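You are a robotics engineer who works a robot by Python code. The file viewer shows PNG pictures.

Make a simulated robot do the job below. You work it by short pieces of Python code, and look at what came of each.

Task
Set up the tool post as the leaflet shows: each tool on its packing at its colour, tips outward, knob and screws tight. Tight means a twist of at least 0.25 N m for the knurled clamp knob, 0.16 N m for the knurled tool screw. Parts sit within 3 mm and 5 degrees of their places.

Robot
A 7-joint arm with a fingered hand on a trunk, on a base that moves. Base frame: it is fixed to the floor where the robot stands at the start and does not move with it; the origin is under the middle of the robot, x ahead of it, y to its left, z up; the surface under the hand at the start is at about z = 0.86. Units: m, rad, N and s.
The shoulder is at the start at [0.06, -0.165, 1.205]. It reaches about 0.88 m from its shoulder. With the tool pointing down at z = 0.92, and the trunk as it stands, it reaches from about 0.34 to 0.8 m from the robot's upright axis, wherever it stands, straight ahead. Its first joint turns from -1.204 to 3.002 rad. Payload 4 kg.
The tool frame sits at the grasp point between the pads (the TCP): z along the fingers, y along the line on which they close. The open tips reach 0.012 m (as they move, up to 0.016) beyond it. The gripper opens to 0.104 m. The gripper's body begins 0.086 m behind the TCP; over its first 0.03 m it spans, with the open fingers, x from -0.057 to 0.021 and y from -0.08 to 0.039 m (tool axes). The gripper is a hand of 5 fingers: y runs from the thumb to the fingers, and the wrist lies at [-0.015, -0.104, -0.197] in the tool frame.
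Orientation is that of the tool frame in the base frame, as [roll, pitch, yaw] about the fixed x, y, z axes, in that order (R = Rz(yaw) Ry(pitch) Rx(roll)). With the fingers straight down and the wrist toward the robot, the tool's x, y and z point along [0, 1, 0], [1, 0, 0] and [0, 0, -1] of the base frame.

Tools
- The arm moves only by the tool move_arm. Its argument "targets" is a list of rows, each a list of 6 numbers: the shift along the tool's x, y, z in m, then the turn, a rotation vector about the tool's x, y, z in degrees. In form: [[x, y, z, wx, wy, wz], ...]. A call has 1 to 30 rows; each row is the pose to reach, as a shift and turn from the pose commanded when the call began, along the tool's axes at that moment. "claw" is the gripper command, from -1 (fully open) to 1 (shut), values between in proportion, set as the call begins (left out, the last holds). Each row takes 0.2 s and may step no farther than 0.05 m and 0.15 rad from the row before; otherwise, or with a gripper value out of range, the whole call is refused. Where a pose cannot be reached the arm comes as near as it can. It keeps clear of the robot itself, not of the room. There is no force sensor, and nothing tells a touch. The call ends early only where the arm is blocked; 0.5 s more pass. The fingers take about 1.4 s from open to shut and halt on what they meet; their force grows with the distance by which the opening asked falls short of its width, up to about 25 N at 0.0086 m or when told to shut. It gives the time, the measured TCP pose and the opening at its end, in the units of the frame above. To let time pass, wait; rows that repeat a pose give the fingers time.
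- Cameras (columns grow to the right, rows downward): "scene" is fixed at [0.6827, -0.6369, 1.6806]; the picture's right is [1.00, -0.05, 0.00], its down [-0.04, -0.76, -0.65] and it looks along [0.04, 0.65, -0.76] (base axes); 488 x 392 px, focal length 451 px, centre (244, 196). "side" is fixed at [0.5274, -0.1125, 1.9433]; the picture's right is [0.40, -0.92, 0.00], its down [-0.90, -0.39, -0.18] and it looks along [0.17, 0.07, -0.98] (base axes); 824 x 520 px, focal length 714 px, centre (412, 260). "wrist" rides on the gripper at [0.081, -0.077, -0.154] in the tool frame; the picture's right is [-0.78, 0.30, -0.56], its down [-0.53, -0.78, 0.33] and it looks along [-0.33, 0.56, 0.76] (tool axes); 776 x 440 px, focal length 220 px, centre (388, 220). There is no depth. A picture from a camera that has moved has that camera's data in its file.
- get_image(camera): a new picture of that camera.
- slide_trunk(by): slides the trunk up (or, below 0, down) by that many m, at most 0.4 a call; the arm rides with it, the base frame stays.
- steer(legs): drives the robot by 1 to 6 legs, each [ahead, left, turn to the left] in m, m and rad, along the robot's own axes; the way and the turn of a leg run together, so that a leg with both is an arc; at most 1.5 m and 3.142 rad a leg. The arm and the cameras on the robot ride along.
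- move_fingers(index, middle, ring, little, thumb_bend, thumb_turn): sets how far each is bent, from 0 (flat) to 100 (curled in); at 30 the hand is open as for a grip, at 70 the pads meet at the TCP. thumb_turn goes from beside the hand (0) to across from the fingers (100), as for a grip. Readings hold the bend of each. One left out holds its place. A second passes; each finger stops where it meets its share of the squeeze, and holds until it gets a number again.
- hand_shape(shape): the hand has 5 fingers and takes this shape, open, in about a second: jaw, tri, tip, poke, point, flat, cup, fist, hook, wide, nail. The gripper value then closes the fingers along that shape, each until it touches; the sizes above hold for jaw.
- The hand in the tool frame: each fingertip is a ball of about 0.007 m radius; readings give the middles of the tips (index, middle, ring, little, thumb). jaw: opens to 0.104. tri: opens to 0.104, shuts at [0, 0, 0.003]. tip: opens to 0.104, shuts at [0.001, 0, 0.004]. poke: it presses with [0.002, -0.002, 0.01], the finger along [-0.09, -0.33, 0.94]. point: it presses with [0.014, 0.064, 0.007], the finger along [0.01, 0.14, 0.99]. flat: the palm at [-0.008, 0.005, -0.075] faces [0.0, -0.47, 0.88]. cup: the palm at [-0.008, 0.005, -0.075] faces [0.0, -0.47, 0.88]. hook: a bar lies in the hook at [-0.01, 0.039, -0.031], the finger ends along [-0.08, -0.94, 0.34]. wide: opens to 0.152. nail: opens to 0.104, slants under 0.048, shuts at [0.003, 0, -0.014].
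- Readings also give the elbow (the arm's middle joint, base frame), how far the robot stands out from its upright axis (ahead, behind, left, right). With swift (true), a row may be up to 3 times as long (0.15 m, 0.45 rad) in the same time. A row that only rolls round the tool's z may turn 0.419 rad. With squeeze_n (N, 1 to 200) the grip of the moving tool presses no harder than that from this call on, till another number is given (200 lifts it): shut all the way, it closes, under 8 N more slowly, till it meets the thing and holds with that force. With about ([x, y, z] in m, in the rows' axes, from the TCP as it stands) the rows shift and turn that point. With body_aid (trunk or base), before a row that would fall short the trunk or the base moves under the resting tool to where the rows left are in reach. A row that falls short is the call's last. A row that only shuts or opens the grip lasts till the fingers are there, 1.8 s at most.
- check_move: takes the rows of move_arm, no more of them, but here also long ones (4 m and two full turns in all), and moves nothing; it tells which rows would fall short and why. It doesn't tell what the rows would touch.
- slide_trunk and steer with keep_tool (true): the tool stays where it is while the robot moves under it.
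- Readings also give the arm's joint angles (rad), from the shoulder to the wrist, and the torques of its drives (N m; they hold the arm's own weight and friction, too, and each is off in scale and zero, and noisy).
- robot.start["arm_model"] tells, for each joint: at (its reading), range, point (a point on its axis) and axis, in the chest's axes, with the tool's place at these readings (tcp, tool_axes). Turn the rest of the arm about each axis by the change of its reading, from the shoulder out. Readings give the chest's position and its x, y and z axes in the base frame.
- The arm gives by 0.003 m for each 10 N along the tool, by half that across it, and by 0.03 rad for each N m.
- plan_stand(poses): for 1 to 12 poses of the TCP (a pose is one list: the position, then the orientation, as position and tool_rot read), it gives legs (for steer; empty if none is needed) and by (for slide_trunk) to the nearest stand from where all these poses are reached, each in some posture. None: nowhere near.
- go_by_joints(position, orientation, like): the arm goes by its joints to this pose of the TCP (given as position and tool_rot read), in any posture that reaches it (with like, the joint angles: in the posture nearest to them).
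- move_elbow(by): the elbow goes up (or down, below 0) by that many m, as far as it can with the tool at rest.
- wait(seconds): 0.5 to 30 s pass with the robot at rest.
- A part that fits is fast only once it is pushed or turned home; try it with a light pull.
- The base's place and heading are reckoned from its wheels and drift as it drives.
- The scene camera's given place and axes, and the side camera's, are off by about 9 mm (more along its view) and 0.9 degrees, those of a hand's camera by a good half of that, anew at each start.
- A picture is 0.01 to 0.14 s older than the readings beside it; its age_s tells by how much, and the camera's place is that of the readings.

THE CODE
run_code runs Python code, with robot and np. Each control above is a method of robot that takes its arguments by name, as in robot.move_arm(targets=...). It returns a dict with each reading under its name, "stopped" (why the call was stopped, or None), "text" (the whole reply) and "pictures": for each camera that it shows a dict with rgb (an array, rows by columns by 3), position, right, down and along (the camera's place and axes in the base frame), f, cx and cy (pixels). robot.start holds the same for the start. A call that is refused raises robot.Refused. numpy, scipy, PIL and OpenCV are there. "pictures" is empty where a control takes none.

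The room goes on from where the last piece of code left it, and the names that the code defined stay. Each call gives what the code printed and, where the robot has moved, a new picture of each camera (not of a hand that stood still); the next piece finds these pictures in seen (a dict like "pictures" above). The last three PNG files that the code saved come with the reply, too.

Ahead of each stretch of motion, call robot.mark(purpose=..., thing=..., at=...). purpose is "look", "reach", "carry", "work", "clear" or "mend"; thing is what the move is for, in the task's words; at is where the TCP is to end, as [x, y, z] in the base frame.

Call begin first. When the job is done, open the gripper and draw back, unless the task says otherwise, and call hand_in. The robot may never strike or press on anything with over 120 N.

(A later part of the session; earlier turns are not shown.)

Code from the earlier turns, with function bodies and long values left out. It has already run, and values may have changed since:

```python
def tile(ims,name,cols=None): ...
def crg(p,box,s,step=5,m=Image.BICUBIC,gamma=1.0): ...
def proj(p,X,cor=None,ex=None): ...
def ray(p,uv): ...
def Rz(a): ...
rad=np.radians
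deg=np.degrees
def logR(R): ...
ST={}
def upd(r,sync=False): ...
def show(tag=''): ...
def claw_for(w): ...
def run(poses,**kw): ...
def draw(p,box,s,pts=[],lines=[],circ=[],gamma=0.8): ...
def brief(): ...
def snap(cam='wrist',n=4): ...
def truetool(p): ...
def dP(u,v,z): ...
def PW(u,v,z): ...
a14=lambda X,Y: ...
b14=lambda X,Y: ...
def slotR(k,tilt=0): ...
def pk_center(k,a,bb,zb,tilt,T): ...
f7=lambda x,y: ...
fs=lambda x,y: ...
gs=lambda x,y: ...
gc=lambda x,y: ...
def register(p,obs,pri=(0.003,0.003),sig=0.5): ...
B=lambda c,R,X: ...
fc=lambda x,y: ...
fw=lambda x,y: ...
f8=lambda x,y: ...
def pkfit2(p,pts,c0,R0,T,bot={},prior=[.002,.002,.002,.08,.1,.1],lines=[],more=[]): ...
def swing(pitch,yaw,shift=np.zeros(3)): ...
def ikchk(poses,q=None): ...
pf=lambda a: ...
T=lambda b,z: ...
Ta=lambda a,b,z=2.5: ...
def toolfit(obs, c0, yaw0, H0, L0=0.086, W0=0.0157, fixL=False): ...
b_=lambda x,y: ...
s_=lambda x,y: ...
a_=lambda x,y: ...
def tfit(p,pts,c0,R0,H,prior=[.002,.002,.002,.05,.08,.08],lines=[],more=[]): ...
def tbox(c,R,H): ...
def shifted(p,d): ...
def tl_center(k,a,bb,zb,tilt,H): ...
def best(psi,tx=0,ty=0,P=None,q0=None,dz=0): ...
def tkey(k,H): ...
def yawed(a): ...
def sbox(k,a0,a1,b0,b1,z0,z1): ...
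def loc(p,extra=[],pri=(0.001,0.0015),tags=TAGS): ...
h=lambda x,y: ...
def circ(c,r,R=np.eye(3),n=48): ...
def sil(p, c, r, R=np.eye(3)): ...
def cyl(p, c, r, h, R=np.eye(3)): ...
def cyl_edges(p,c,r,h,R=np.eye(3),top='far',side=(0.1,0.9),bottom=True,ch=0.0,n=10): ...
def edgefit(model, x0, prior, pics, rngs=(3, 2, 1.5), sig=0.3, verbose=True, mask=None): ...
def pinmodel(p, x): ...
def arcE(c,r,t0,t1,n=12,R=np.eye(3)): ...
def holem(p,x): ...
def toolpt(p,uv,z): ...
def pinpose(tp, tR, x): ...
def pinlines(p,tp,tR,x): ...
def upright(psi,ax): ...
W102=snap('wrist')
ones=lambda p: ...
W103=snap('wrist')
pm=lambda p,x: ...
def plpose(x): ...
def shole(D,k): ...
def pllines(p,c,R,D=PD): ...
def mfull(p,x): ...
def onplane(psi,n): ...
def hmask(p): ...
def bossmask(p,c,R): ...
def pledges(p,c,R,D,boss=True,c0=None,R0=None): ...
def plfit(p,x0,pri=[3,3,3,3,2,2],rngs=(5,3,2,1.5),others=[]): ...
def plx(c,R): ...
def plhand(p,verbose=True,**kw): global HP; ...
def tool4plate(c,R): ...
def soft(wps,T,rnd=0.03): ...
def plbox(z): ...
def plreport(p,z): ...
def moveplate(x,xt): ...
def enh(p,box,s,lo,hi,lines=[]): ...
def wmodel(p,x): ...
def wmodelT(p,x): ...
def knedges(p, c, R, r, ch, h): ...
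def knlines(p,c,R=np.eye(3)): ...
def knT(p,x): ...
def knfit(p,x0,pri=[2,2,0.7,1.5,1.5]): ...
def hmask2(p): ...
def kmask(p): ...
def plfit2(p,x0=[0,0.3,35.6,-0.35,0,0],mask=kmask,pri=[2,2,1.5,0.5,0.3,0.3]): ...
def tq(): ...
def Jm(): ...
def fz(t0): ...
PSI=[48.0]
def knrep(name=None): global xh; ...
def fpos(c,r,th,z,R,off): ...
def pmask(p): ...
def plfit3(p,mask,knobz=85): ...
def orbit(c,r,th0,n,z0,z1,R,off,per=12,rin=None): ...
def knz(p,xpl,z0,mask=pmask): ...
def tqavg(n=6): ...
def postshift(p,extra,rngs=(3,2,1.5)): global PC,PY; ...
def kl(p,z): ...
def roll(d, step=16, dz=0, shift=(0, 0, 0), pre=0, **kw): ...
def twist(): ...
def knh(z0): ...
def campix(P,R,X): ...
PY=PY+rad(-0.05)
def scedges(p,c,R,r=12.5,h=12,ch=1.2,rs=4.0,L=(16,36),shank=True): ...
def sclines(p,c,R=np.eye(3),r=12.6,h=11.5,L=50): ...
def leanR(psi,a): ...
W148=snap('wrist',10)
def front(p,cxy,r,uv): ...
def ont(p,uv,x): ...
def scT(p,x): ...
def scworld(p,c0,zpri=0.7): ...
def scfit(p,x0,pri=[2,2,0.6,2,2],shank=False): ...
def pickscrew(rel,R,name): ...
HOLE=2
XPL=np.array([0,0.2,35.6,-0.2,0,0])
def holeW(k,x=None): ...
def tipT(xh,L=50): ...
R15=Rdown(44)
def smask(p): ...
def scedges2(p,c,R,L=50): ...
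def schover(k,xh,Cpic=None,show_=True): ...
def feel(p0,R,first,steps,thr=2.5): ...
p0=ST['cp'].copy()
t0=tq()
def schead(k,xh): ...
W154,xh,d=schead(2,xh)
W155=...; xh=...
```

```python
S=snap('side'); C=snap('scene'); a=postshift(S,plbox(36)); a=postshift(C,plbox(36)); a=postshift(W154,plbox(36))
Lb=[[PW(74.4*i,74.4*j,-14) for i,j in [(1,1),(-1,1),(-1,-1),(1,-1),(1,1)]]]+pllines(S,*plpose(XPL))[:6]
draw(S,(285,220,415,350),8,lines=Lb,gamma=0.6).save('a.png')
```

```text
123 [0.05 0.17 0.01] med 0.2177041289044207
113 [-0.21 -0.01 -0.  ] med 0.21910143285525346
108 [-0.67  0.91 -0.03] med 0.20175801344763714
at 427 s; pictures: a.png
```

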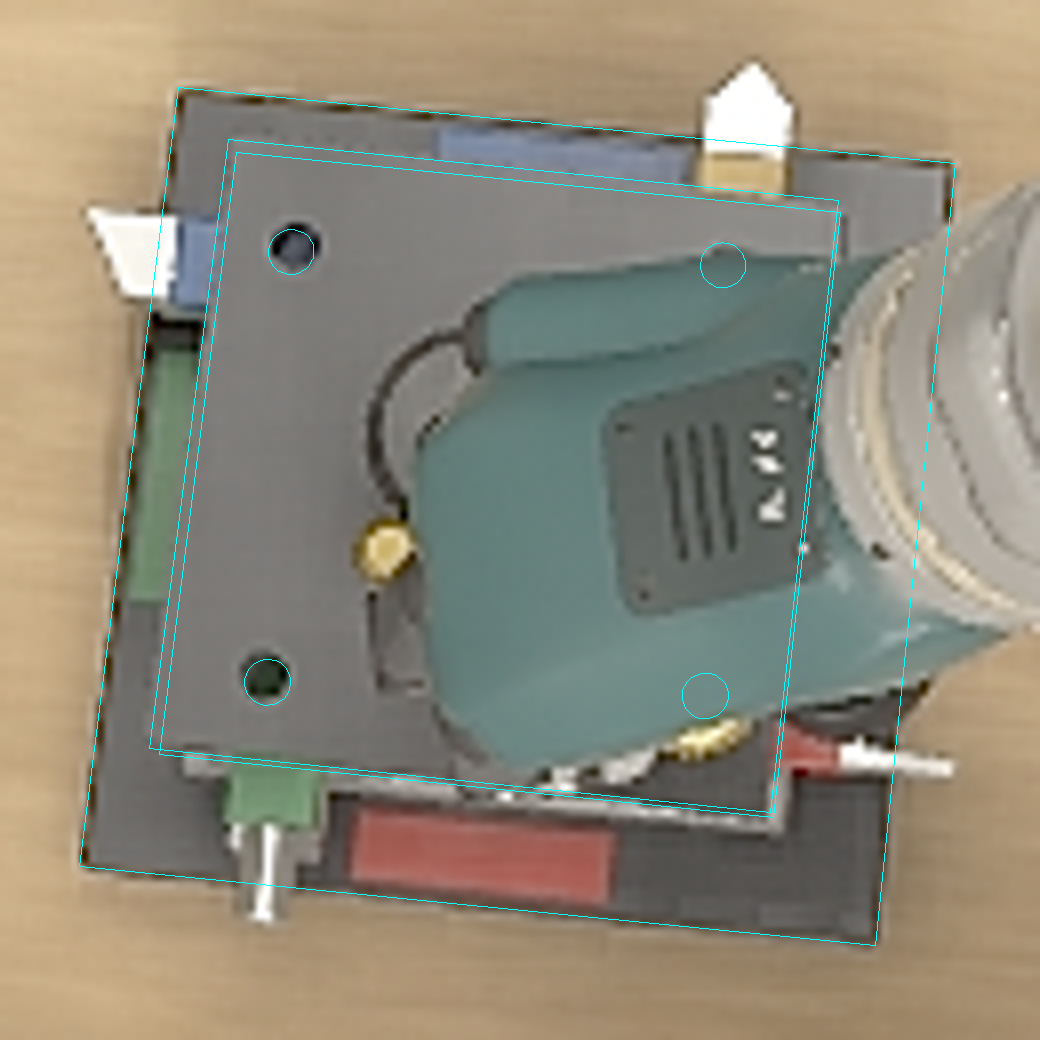

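```python
XPL=np.array([0,0.2,35.6,-1.3,0,0])
def ontp(p,uv,x):
    tp,tR=truetool(p); t,d=ray(p,uv); t=tR.T@(t-tp); d=d@tR; return np.round((t+d*(x/1000-t[0])/d[0])*1000,1)
for p,th,di,pi in ((W103,(383.7,280),(385.3,240.8),(404,222.5)),(W102,(378.7,298.3),(391,224.3),(408,208.5)),(W148,(376.5,304.3),(392.5,221),(409.5,204.5))):
    print(np.round(p['tips'][[0,4]]*1000,1).tolist(),'IP',ontp(p,th,9.5),'DIP',ontp(p,di,17),'PIP',ontp(p,pi,20))
print(np.round(W148['tips']*1000,1))
uv=proj(C,ST['p']).astype(int)
tile([crg(W155,(365,195,445,305),8,step=10,gamma=0.55),crg(S,(320,270,390,335),13,gamma=0.55)],'a.png')
```

```text
[[8.6, 7.2, 3.7], [0.4, -8.5, 3.3]] IP [  9.5 -19.5 -17.6] DIP [ 17.   11.9 -12.8] PIP [ 20.   18.3 -38.5]
[[7.9, 20.7, 3.9], [-0.5, -22.2, 2.9]] IP [  9.5 -33.2 -19.1] DIP [ 17.   29.3 -12. ] PIP [ 20.   32.6 -37.5]
[[7.5, 26.3, 3.8], [0.3, -28.7, 3.0]] IP [  9.5 -37.4 -18.9] DIP [ 17.   32.7 -12.6] PIP [ 20.   36.7 -37.7]
[[  7.5  26.3   3.8]
 [ -8.6  27.8   3.7]
 [-25.   -7.2 -56. ]
 [-35.9  -7.7 -62.3]
 [  0.3 -28.7   3. ]]
at 427 s; pictures: a.png
```

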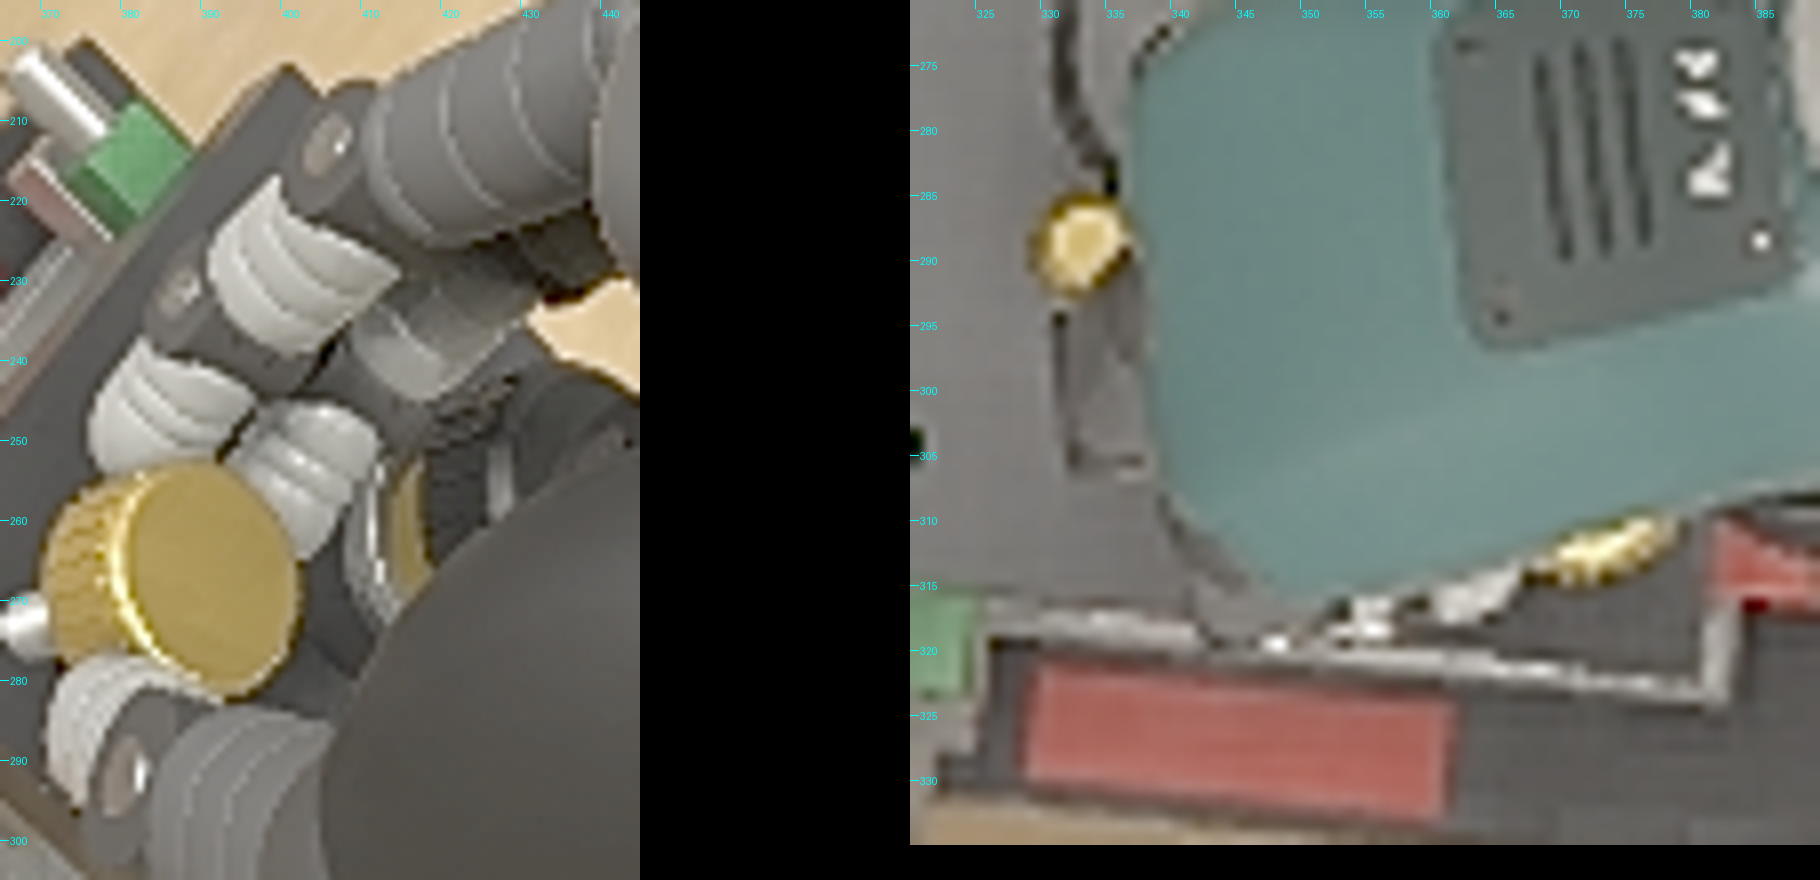

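```python
import inspect
show(); brief(); print(ST['r']['fingertips'], xh, HOLE, PSI)
p,xh,dd=schead(2,xh)
Sx=snap('side',4); Cx=snap('scene',4)
from PIL import Image
def save(p,name,box=None,s=2,g=0.7):
    a=np.clip(p['rgb'],0,255).astype(float); a=(255*(a/255)**g).astype(np.uint8); im=Image.fromarray(a)
    if box: im=im.crop(box)
    im.resize((int(im.width*s),int(im.height*s)),Image.LANCZOS).save(name)
save(p,'a.png',s=2); save(Sx,'b.png',s=2); save(Cx,'c.png',s=3)
print(ST['r']['text'])
```

```text
t 427.4 p [ 0.6059 -0.0319  0.9683] psi 119.7 err mm [-0.7  0.2  1.3] deg [0.03 0.17 0.29] w 0.0188 stop None q [1.913, 1.243, -2.128, 1.751, -0.871, 1.058, 1.862]
   tips [0.0084, 0.0139, 0.0027] [-0.0001, -0.0165, 0.0026] bend [65.0, 65.0, 100.0, 100.0, 62.0, 100.0] tq [9.9, -2.88, 7.74, -0.79, 0.76, -0.92, -0.12]
[[0.0084, 0.0139, 0.0027], [-0.0086, 0.015, 0.0031], [-0.0244, -0.0051, -0.0662], [-0.0372, -0.0052, -0.0708], [-0.0001, -0.0165, 0.0026]] [-0.9499 -0.0174 -3.2055 -0.0111 -0.0357] 2 [-240]
  n [40] med 0.06 x [-0.63  0.65 37.24 -1.59 -0.02  0.01] sd [0.24 0.36 0.81 0.16 0.25 0.25]
  n [22] med 0.25 x [-0.86  0.02 -3.31 -0.   -0.04] sd [0.26 0.31 0.35 0.3  0.31]
  head - hole [-0.21  0.38 37.27] top at 72.9
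t: 427.4
position: [0.6059, -0.0319, 0.9683]
tool_rot: [-3.141, -0.003, -2.623]
width: 0.0188
shape: tri
bend: [65.0, 65.0, 100.0, 100.0, 62.0, 100.0]
fingertips: [[0.0084, 0.0139, 0.0027], [-0.0086, 0.015, 0.0031], [-0.0244, -0.0051, -0.0662], [-0.0372, -0.0052, -0.0708], [-0.0001, -0.0165, 0.0026]]
joint angles: [1.913, 1.243, -2.128, 1.751, -0.871, 1.058, 1.862]
joint torques: [9.9, -2.88, 7.74, -0.79, 0.76, -0.92, -0.12]
elbow: [0.4933, -0.3725, 1.2447]
joints allow a turn about the tool's z of: [0.698, -5.236]
trunk travel left (down, up): [-0.707, 0.203]
robot x, y, heading: [0.0798, -0.0718, 0.584]
stands out: [0.524, 0.24, 0.24, 0.557]
chest position: [0.0825, -0.0728, 1.213]
chest axes: [[0.835, 0.5503, -0.001], [-0.5503, 0.835, 0.0038], [0.0029, -0.0026, 1.0]]
at 427 s; pictures: a.png, b.png, c.png
```

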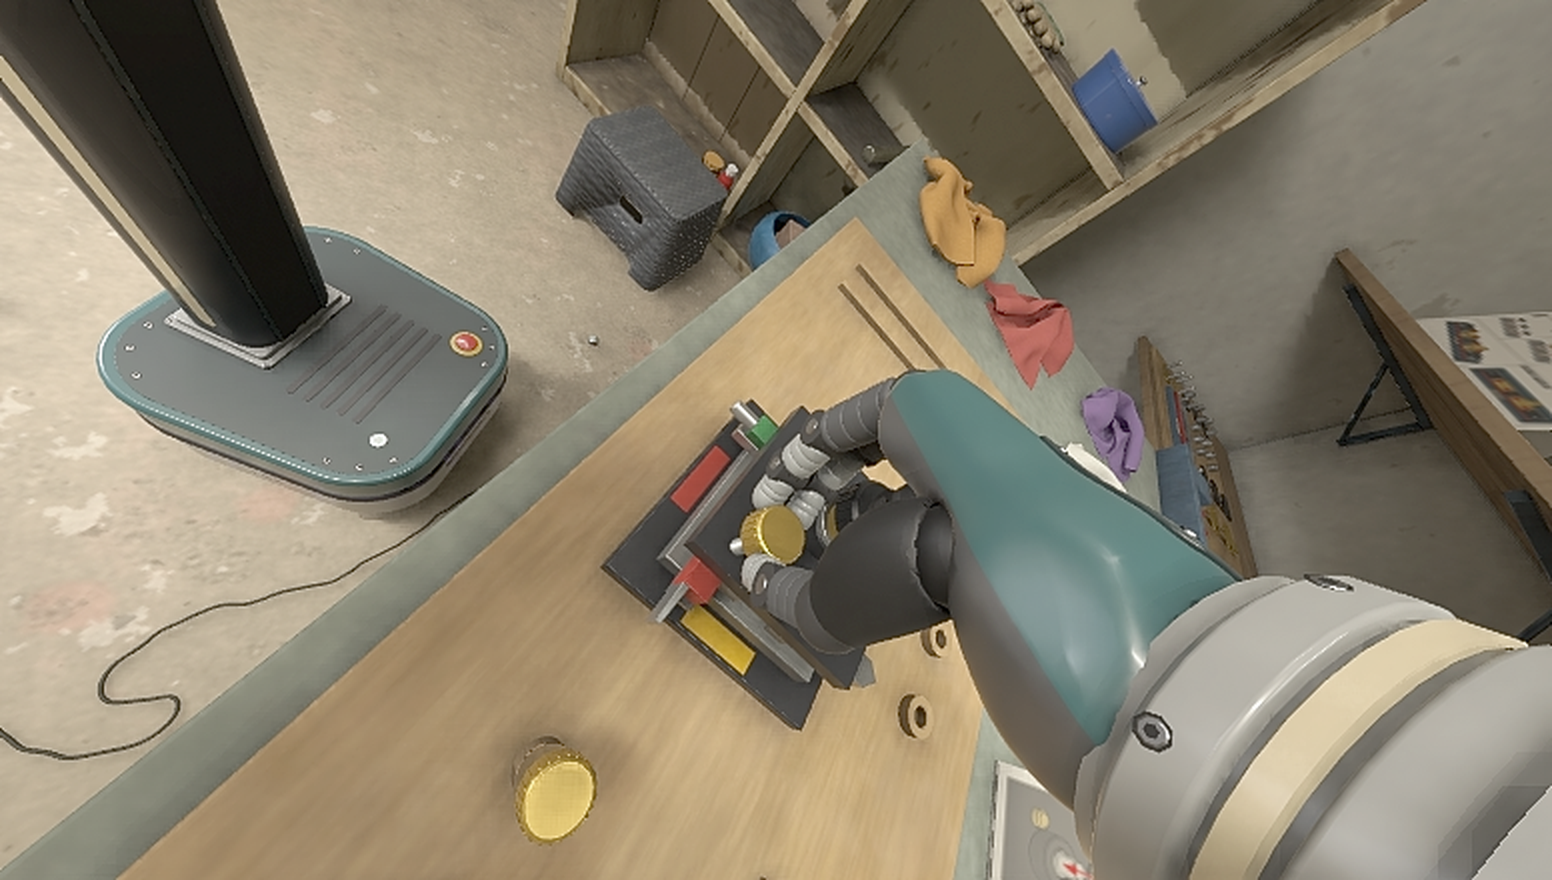

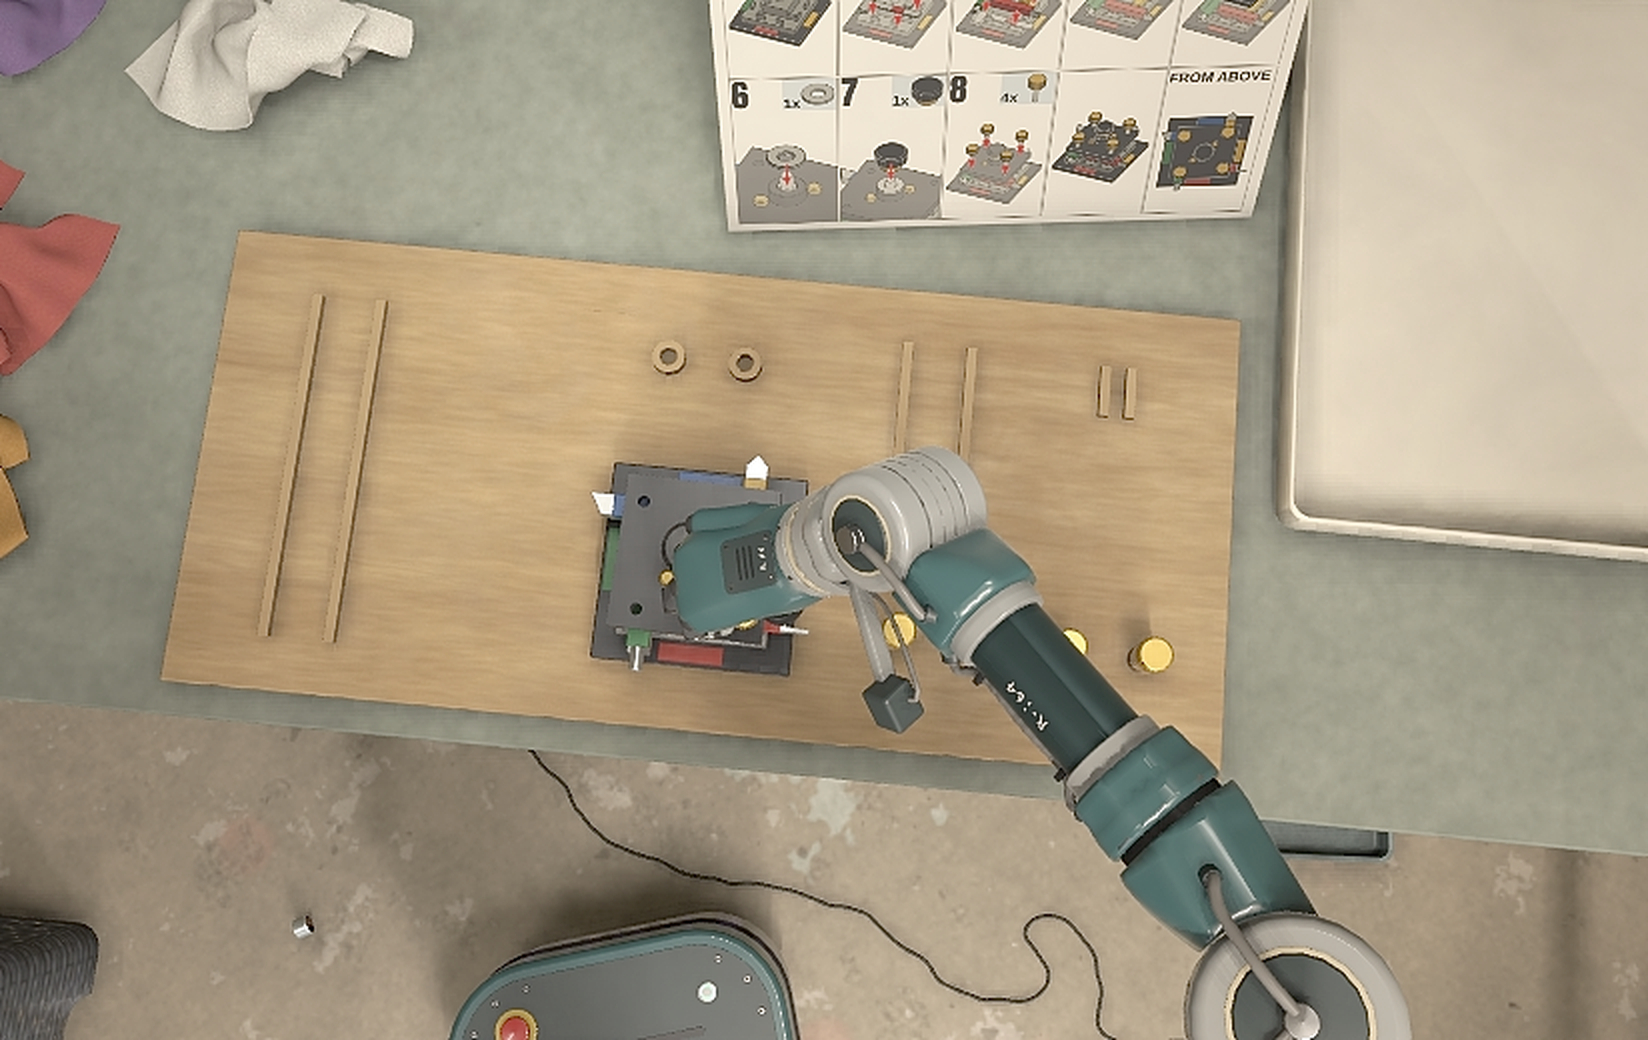

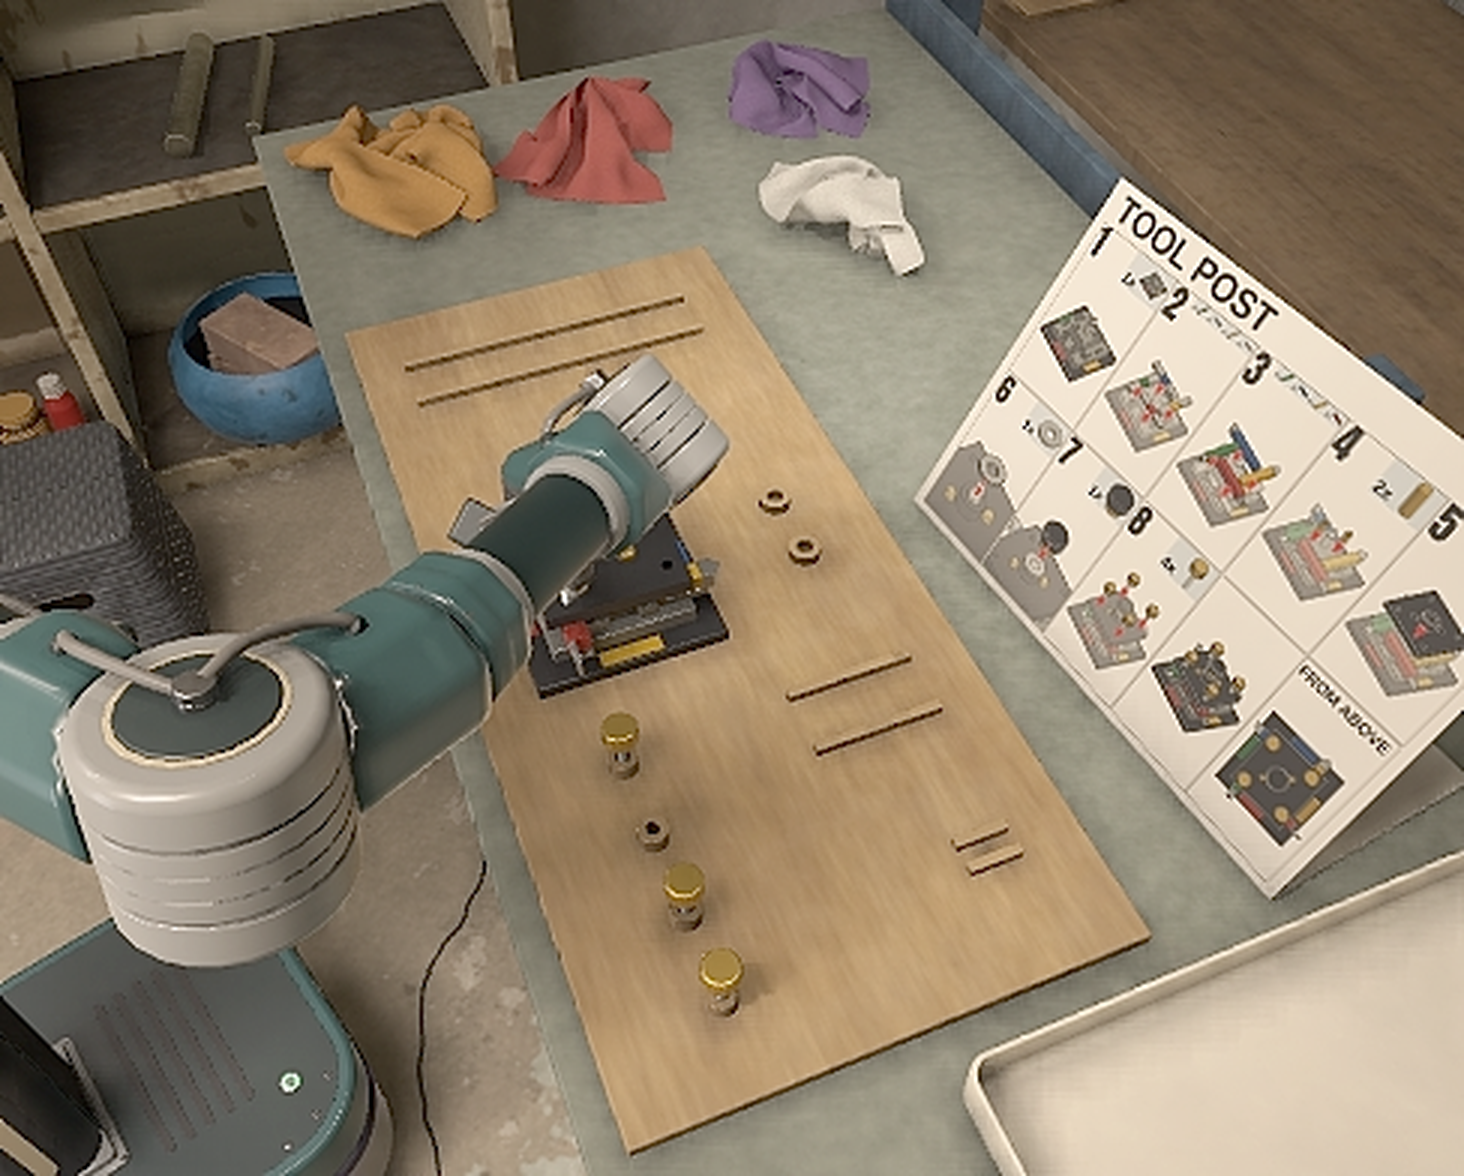

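```python
DIRK={0:245.6,1:335.6,2:65.6,3:155.6}
def clr(k,psi,top,yt=14.5,lift=0):
    # clearance (mm) of the fingers to the knob; top: head top in post mm; hand set so that head top is at tool z=-3
    caps=[((8.4,yt,2.7),(10,yt+8,-12.5),7,7.5),((10,yt+8,-12.5),(11,yt+11,-38),7.5,8),((-8.6,yt+1,3.1),(-9,yt+13,-8),7,7.5),((-9,yt+13,-8),(-9,yt+24,-34),7.5,8),((0,-yt-2,2.6),(0,-yt-12,-18.5),7,9),((0,-yt-12,-18.5),(0,-yt-18,-45),9,10)]
    a=rad(DIRK[k]-psi); kc=np.array([55.2*np.sin(a)-0.5,55.2*np.cos(a)]); zt=-3-(80.5-top)+lift; m=1e9
    for A,B,ra,rb in caps:
        for s in np.linspace(0,1,12):
            P=np.array(A)*(1-s)+np.array(B)*s; r=ra*(1-s)+rb*s
            dr=np.linalg.norm(P[:2]-kc)-19; dz=zt-P[2]
            d=(np.hypot(max(dr,0),max(dz,0)) if (dr>0 or dz>0) else max(dr,dz))-r; m=min(m,d)
    return m
ps=np.arange(50,-271,-10)
print('psi ',' '.join('%4d'%p for p in ps))
for k in (2,3,1,0):
    for top,yt,lf in ((69,14.5,0),(69,20.5,0),(69,20.5,10),(69,20.5,19)):
        print(k,int(yt),'%2d'%lf,' '.join('%4.0f'%clr(k,p,top,yt,lf) for p in ps))
```

```text
psi    50   40   30   20   10    0  -10  -20  -30  -40  -50  -60  -70  -80  -90 -100 -110 -120 -130 -140 -150 -160 -170 -180 -190 -200 -210 -220 -230 -240 -250 -260 -270
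2 14  0    4    4    4    6    9   13   17   21   24   26   22   17   13    9    5    3    2    2    3    6   10   14   19   23   27   25   22   19   15   10    5    1   -2
2 20  0   -2   -2    0    4    8   14   19   23   27   27   22   17   11    6    1   -2   -4   -3   -1    3    7   13   18   24   29   28   24   20   15   10    4   -2   -7
2 20 10    2    2    3    6   10   14   19   23   27   27   23   18   13    9    5    3    1    2    3    6   10   15   19   24   29   28   24   20   15   10    5    0   -3
2 20 19    6    6    7    9   12   15   19   23   27   27   23   19   15   12    9    7    6    6    7   10   13   17   21   25   29   28   24   20   16   12    8    5    3
3 14  0   26   22   17   13    9    5    3    2    2    3    6   10   14   19   23   27   25   22   19   15   10    5    1   -2   -3   -2    1    4    4    4    6    9   13
3 20  0   27   22   17   11    6    1   -2   -4   -3   -1    3    7   13   18   24   29   28   24   20   15   10    4   -2   -7   -8   -7   -4   -2   -2    0    4    8   14
3 20 10   27   23   18   13    9    5    3    1    2    3    6   10   15   19   24   29   28   24   20   15   10    5    0   -3   -4   -3   -0    2    2    3    6   10   14
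3 20 19   27   23   19   15   12    9    7    6    6    7   10   13   17   21   25   29   28   24   20   16   12    8    5    3    3    4    6    6    6    7    9   12   15
1 14  0   19   15   10    5    1   -2   -3   -2    1    4    4    4    6    9   13   17   21   24   26   22   17   13    9    5    3    2    2    3    6   10   14   19   23
1 20  0   20   15   10    4   -2   -7   -8   -7   -4   -2   -2    0    4    8   14   19   23   27   27   22   17   11    6    1   -2   -4   -3   -1    3    7   13   18   24
1 20 10   20   15   10    5    0   -3   -4   -3   -0    2    2    3    6   10   14   19   23   27   27   23   18   13    9    5    3    1    2    3    6   10   15   19   24
1 20 19   20   16   12    8    5    3    3    4    6    6    6    7    9   12   15   19   23   27   27   23   19   15   12    9    7    6    6    7   10   13   17   21   25
0 14  0    3    6   10   14   19   23   27   25   22   19   15   10    5    1   -2   -3   -2    1    4    4    4    6    9   13   17   21   24   26   22   17   13    9    5
0 20  0   -1    3    7   13   18   24   29   28   24   20   15   10    4   -2   -7   -8   -7   -4   -2   -2    0    4    8   14   19   23   27   27   22   17   11    6    1
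0 20 10    3    6   10   15   19   24   29   28   24   20   15   10    5    0   -3   -4   -3   -0    2    2    3    6   10   14   19   23   27   27   23   18   13    9    5
0 20 19    7   10   13   17   21   25   29   28   24   20   16   12    8    5    3    3    4    6    6    6    7    9   12   15   19   23   27   27   23   19   15   12    9
at 427 s; pictures: none, as the robot has not moved
```

```python
def rewind(psi1,dz=0,lift=17,w=0.030,shift=(0,0,0)):
    # open, rise over the head, turn back to psi1, come down again (dz mm lower than before)
    d=psi1-PSI[0]; assert d>40
    sh=ST['cR'].T@np.array(shift,float); L=lift/1000
    mid=d-6-8; n=int(np.ceil((mid-30)/23.5)); inc=[15]+[(mid-30)/n]*n+[15]
    rows=[[0.]*6,[0,0,-0.55*L,0,0,0],[sh[0],sh[1],-L,0,0,-6]]; a=6
    for i in inc: a+=i; rows.append([sh[0],sh[1],-L,0,0,-a])
    e=sh[2]+dz/1000
    rows+=[[sh[0],sh[1],-0.75*L,0,0,-d],[sh[0],sh[1],-0.25*L+e,0,0,-d],[sh[0],sh[1],e,0,0,-d]]
    r=robot.move_arm(targets=[[float(v) for v in x] for x in rows],claw=claw_for(w))
    ST['cp']=ST['cp']+ST['cR']@np.array([sh[0],sh[1],e]); ST['cR']=ST['cR']@Rz(rad(-d)); upd(r); PSI[0]+=d
    if r['stopped'] or 'short' in r['text'].lower(): print('!!',r['stopped'],r['text'][:700]); return False
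    return True
robot.mark(purpose='work',thing='first tool screw',at=[float(v) for v in ST['cp']])
rewind(22,dz=-1.0); show(); brief()
p,xh,dd=schead(2,[0,0,-3,0,0])
c,R=scT(p,xh); tile([draw(p,(335,215,435,315),9,lines=sclines(p,c,R,h=12.9),gamma=0.6)],'a.png')
```

```text
t 432.2 p [ 0.6078 -0.0313  0.9678] psi 22.1 err mm [ 1.2  0.8 -0.2] deg [-0.21 -0.29 -0.07] w 0.032 stop None q [1.962, 1.321, -2.164, 2.297, -2.299, 1.148, -1.775]
   tips [0.0085, 0.0224, 0.0041] [0.0001, -0.0226, 0.0032] bend [59.0, 59.0, 95.0, 96.0, 58.0, 100.0] tq [7.57, -2.34, 7.79, 0.4, -0.28, -0.2, 0.13]
  n [59] med 0.07 x [-0.07 -0.5  35.75 -1.5   0.02  0.09] sd [0.27 0.12 0.6  0.13 0.27 0.27]
  n [26] med 0.32 x [-0.02 -0.14 -3.19 -0.04 -0.01] sd [0.32 0.3  0.49 0.31 0.3 ]
  head - hole [ 0.08  0.09 36.83] top at 72.4
at 432 s; pictures: scene, wrist, side, a.png
```

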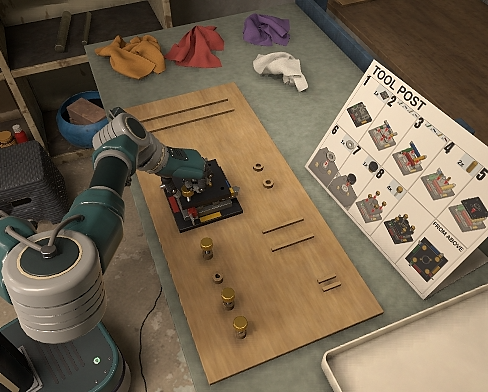

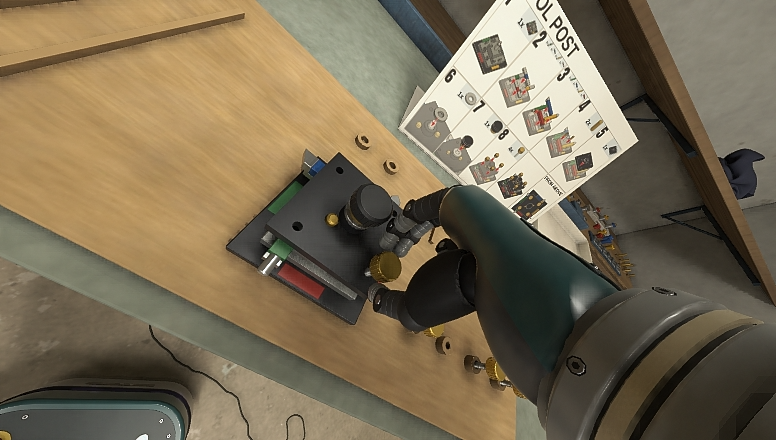

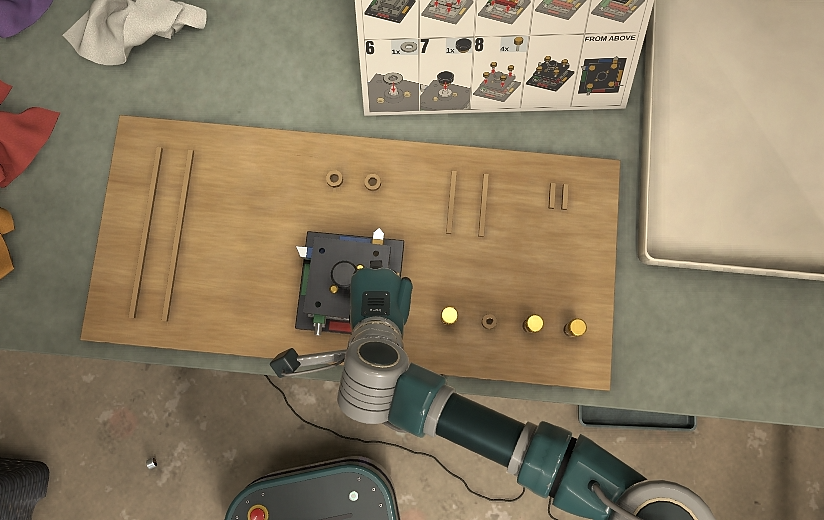

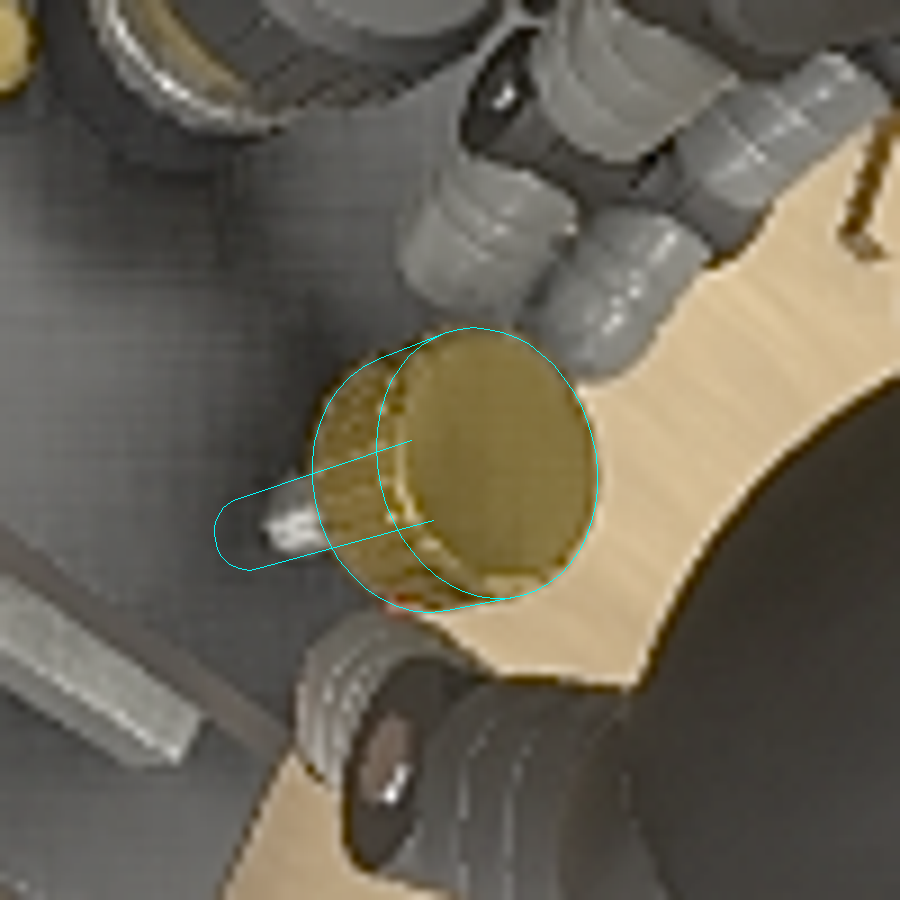

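```python
def rep(k):
    global xh
    show(); r=ST['r']; print('   tips',r['fingertips'][0],r['fingertips'][1],r['fingertips'][4],'twist %.1f'%twist(),'tq',r['joint torques'])
    p,xh,dd=schead(k,[0,0,xh[2],0,0]); return p
roll(262,step=17,dz=1.0,pre=1,claw=1,squeeze_n=8); p=rep(2)
c,R=scT(p,xh); tile([draw(p,(335,215,435,315),9,lines=sclines(p,c,R,h=12.9),gamma=0.6)],'a.png')
```

```text
t 436.6 p [ 0.6077 -0.0309  0.9677] psi 119.8 err mm [1.1 1.2 0.7] deg [-0.03 -0.    0.23] w 0.0199 stop None q [1.82, 1.26, -2.016, 1.754, -0.909, 1.079, 1.88]
   tips [0.008, 0.0159, 0.0034] [-0.0084, 0.0148, 0.0042] [-0.0003, -0.0167, 0.0037] twist 0.1 tq [10.14, -1.43, 7.99, 0.8, 1.22, -0.05, 0.08]
  n [39] med 0.08 x [ 0.73 -0.24 36.91 -2.13  0.01 -0.01] sd [0.23 0.37 0.8  0.18 0.26 0.25]
  n [22] med 0.34 x [-0.02  1.09 -3.34 -0.03 -0.01] sd [0.31 0.33 0.42 0.3  0.3 ]
  head - hole [ 0.15  0.8  35.95] top at 71.6
at 437 s; pictures: scene, wrist, side, a.png
```

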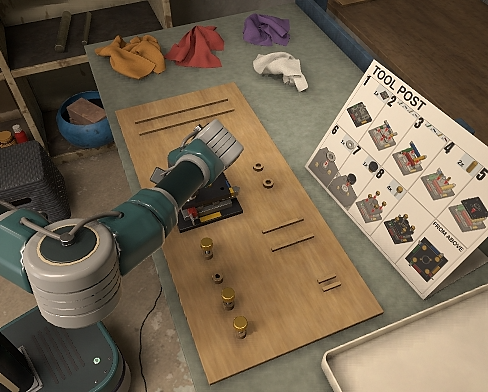

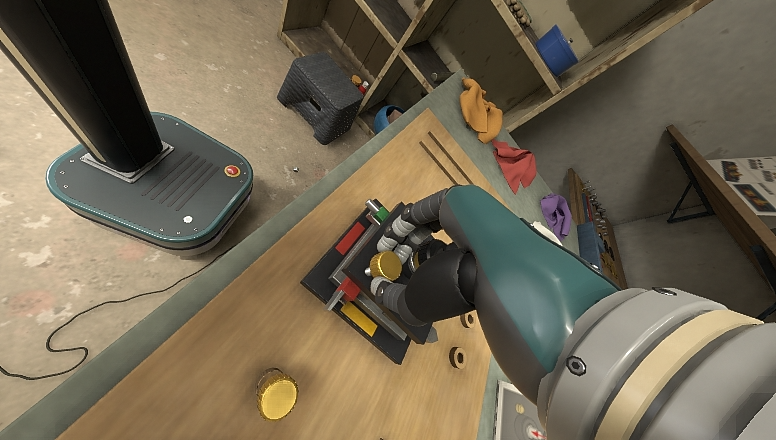

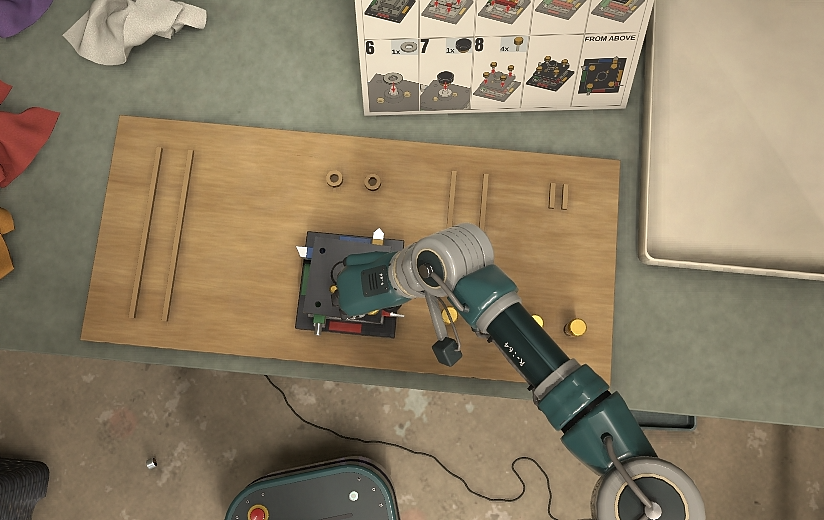

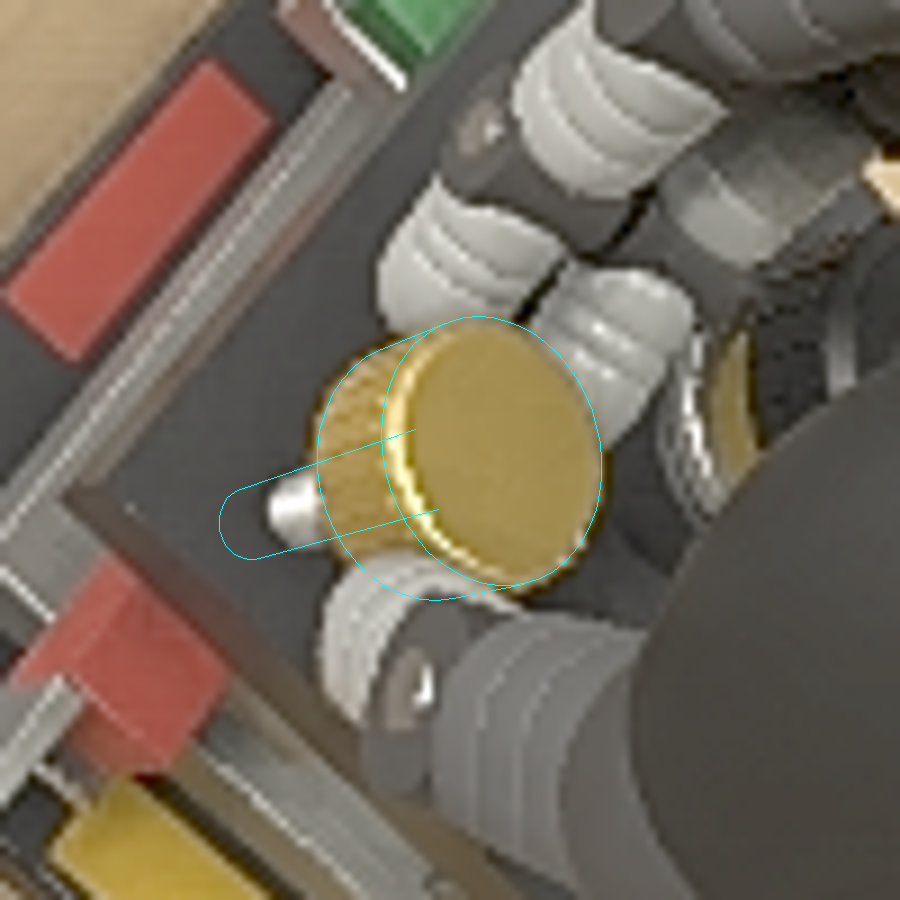

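```python
S2=snap('side',6); print(postshift(Sx,plbox(36))); print(postshift(S2,plbox(36)))
```

```text
122 [0.05 0.18 0.02] med 0.23102476141089645
[0.0548 0.1756 0.0188]
123 [-0.07  0.17 -0.04] med 0.2261502965006646
[-0.0665  0.1727 -0.0385]
at 437 s; pictures: none, as the robot has not moved
```

```python
rewind(22,dz=0); roll(262,step=17,dz=0.9,pre=1,claw=1,squeeze_n=8); p=rep(2)
c,R=scT(p,xh); tile([draw(p,(335,215,435,315),9,lines=sclines(p,c,R,h=12.9),gamma=0.6)],'a.png')
```

```text
t 446.1 p [ 0.6085 -0.0316  0.9661] psi 119.9 err mm [ 1.9  0.5 -0. ] deg [-0.15  0.23  0.06] w 0.0163 stop None q [1.794, 1.26, -1.99, 1.749, -0.913, 1.086, 1.878]
   tips [0.0089, 0.0159, 0.0034] [-0.0092, 0.0137, 0.0044] [-0.0002, -0.0182, 0.0031] twist 0.1 tq [9.83, -0.42, 8.64, -0.26, 1.14, 0.4, 0.2]
  n [40] med 0.09 x [-0.51 -0.32 36.91 -1.78 -0.01 -0.01] sd [0.24 0.36 0.8  0.18 0.26 0.25]
  n [22] med 0.33 x [ 1.06 -0.3  -3.43 -0.01 -0.03] sd [0.27 0.34 0.35 0.3  0.3 ]
  head - hole [-0.11  0.48 35.2 ] top at 70.8
at 446 s; pictures: scene, wrist, side, a.png
```

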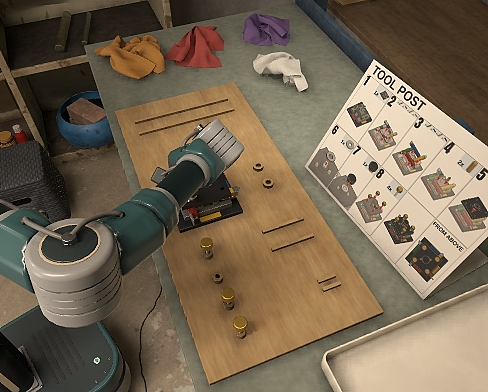

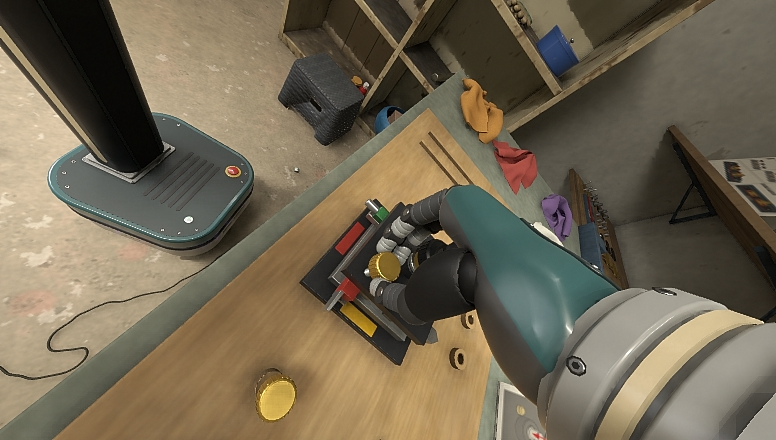

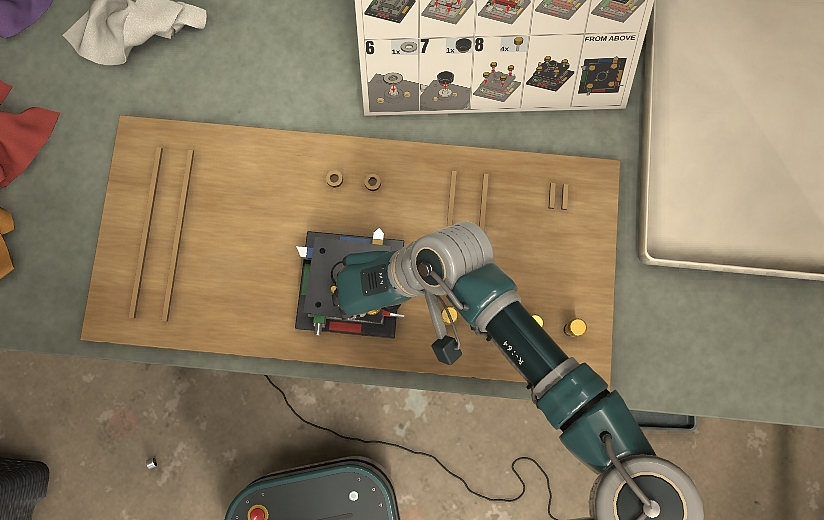

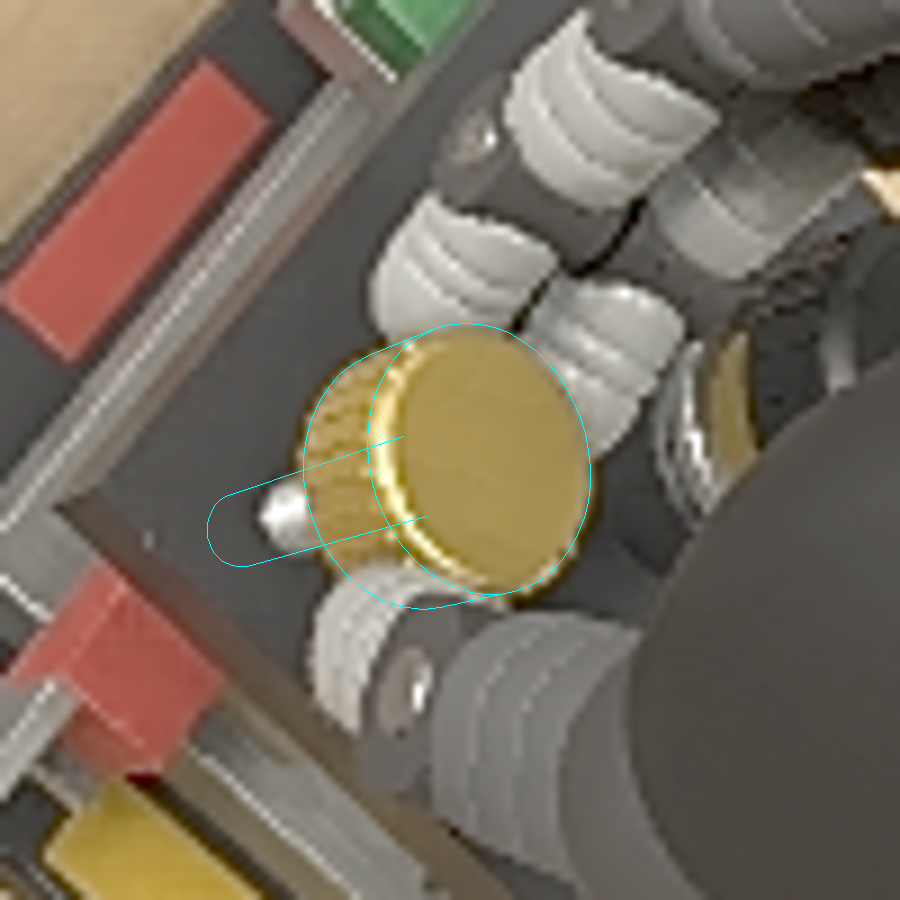

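```python
def stroke(parts,sq=8,pre=1,thr=1.3):
    for i,d in enumerate(parts):
        kw=dict(claw=1,squeeze_n=sq,pre=pre) if i==0 else {}
        ok=roll(d,step=17,dz=d/360*1.25,**kw); r=ST['r']; e=deg(logR(ST['cR'].T@ST['R']))
        print('psi %.0f twist %.1f lag %.2f tq7 %.2f w %.4f'%(PSI[0],twist(),-e[2],tq()[6],r['width']),np.round((ST['p']-ST['cp'])*1000,1),r['fingertips'][0],r['fingertips'][1],r['fingertips'][4])
        if not ok or abs(twist())>thr: return True
    return False
rewind(22,dz=0,shift=(-0.0005,0,0)); st=stroke([130,66,66]); p=rep(2)
c,R=scT(p,xh); tile([draw(p,(335,215,435,315),9,lines=sclines(p,c,R,h=12.9),gamma=0.6)],'a.png')
```

```text
psi -108 twist 0.2 lag -0.16 tq7 -0.08 w 0.0177 [-0.3  0.6 -0.6] [0.009, 0.0148, 0.0036] [-0.0086, 0.0155, 0.0047] [0.0, -0.0185, 0.0035]
psi -174 twist 1.4 lag -0.22 tq7 0.04 w 0.0169 [-0.2  0.5 -0.3] [0.009, 0.0148, 0.0036] [-0.0086, 0.0155, 0.0047] [-0.0012, -0.0174, 0.0033]
 t 455.5 p [ 0.6059 -0.0316  0.9652] psi -174.2 err mm [-0.2  0.5 -0.3] deg [0.02 0.   0.22] w 0.0169 stop None q [1.758, 0.922, -1.993, 1.478, -0.899, 1.681, 0.956]
   tips [0.009, 0.0148, 0.0036] [-0.0086, 0.0155, 0.0047] [-0.0012, -0.0174, 0.0033] twist 1.4 tq [14.0, -0.82, 8.0, -0.82, 1.02, 0.28, 0.04]
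  n [62] med 0.12 x [-1.1  -0.64 37.54 -2.22  0.29 -0.04] sd [0.11 0.3  0.5  0.13 0.3  0.26]
  n [23] med 0.37 x [-0.35 -0.28 -3.5  -0.03 -0.01] sd [0.27 0.29 0.32 0.3  0.3 ]
  head - hole [ 0.28 -0.04 34.59] top at 70.2
at 455 s; pictures: scene, wrist, side, a.png
```

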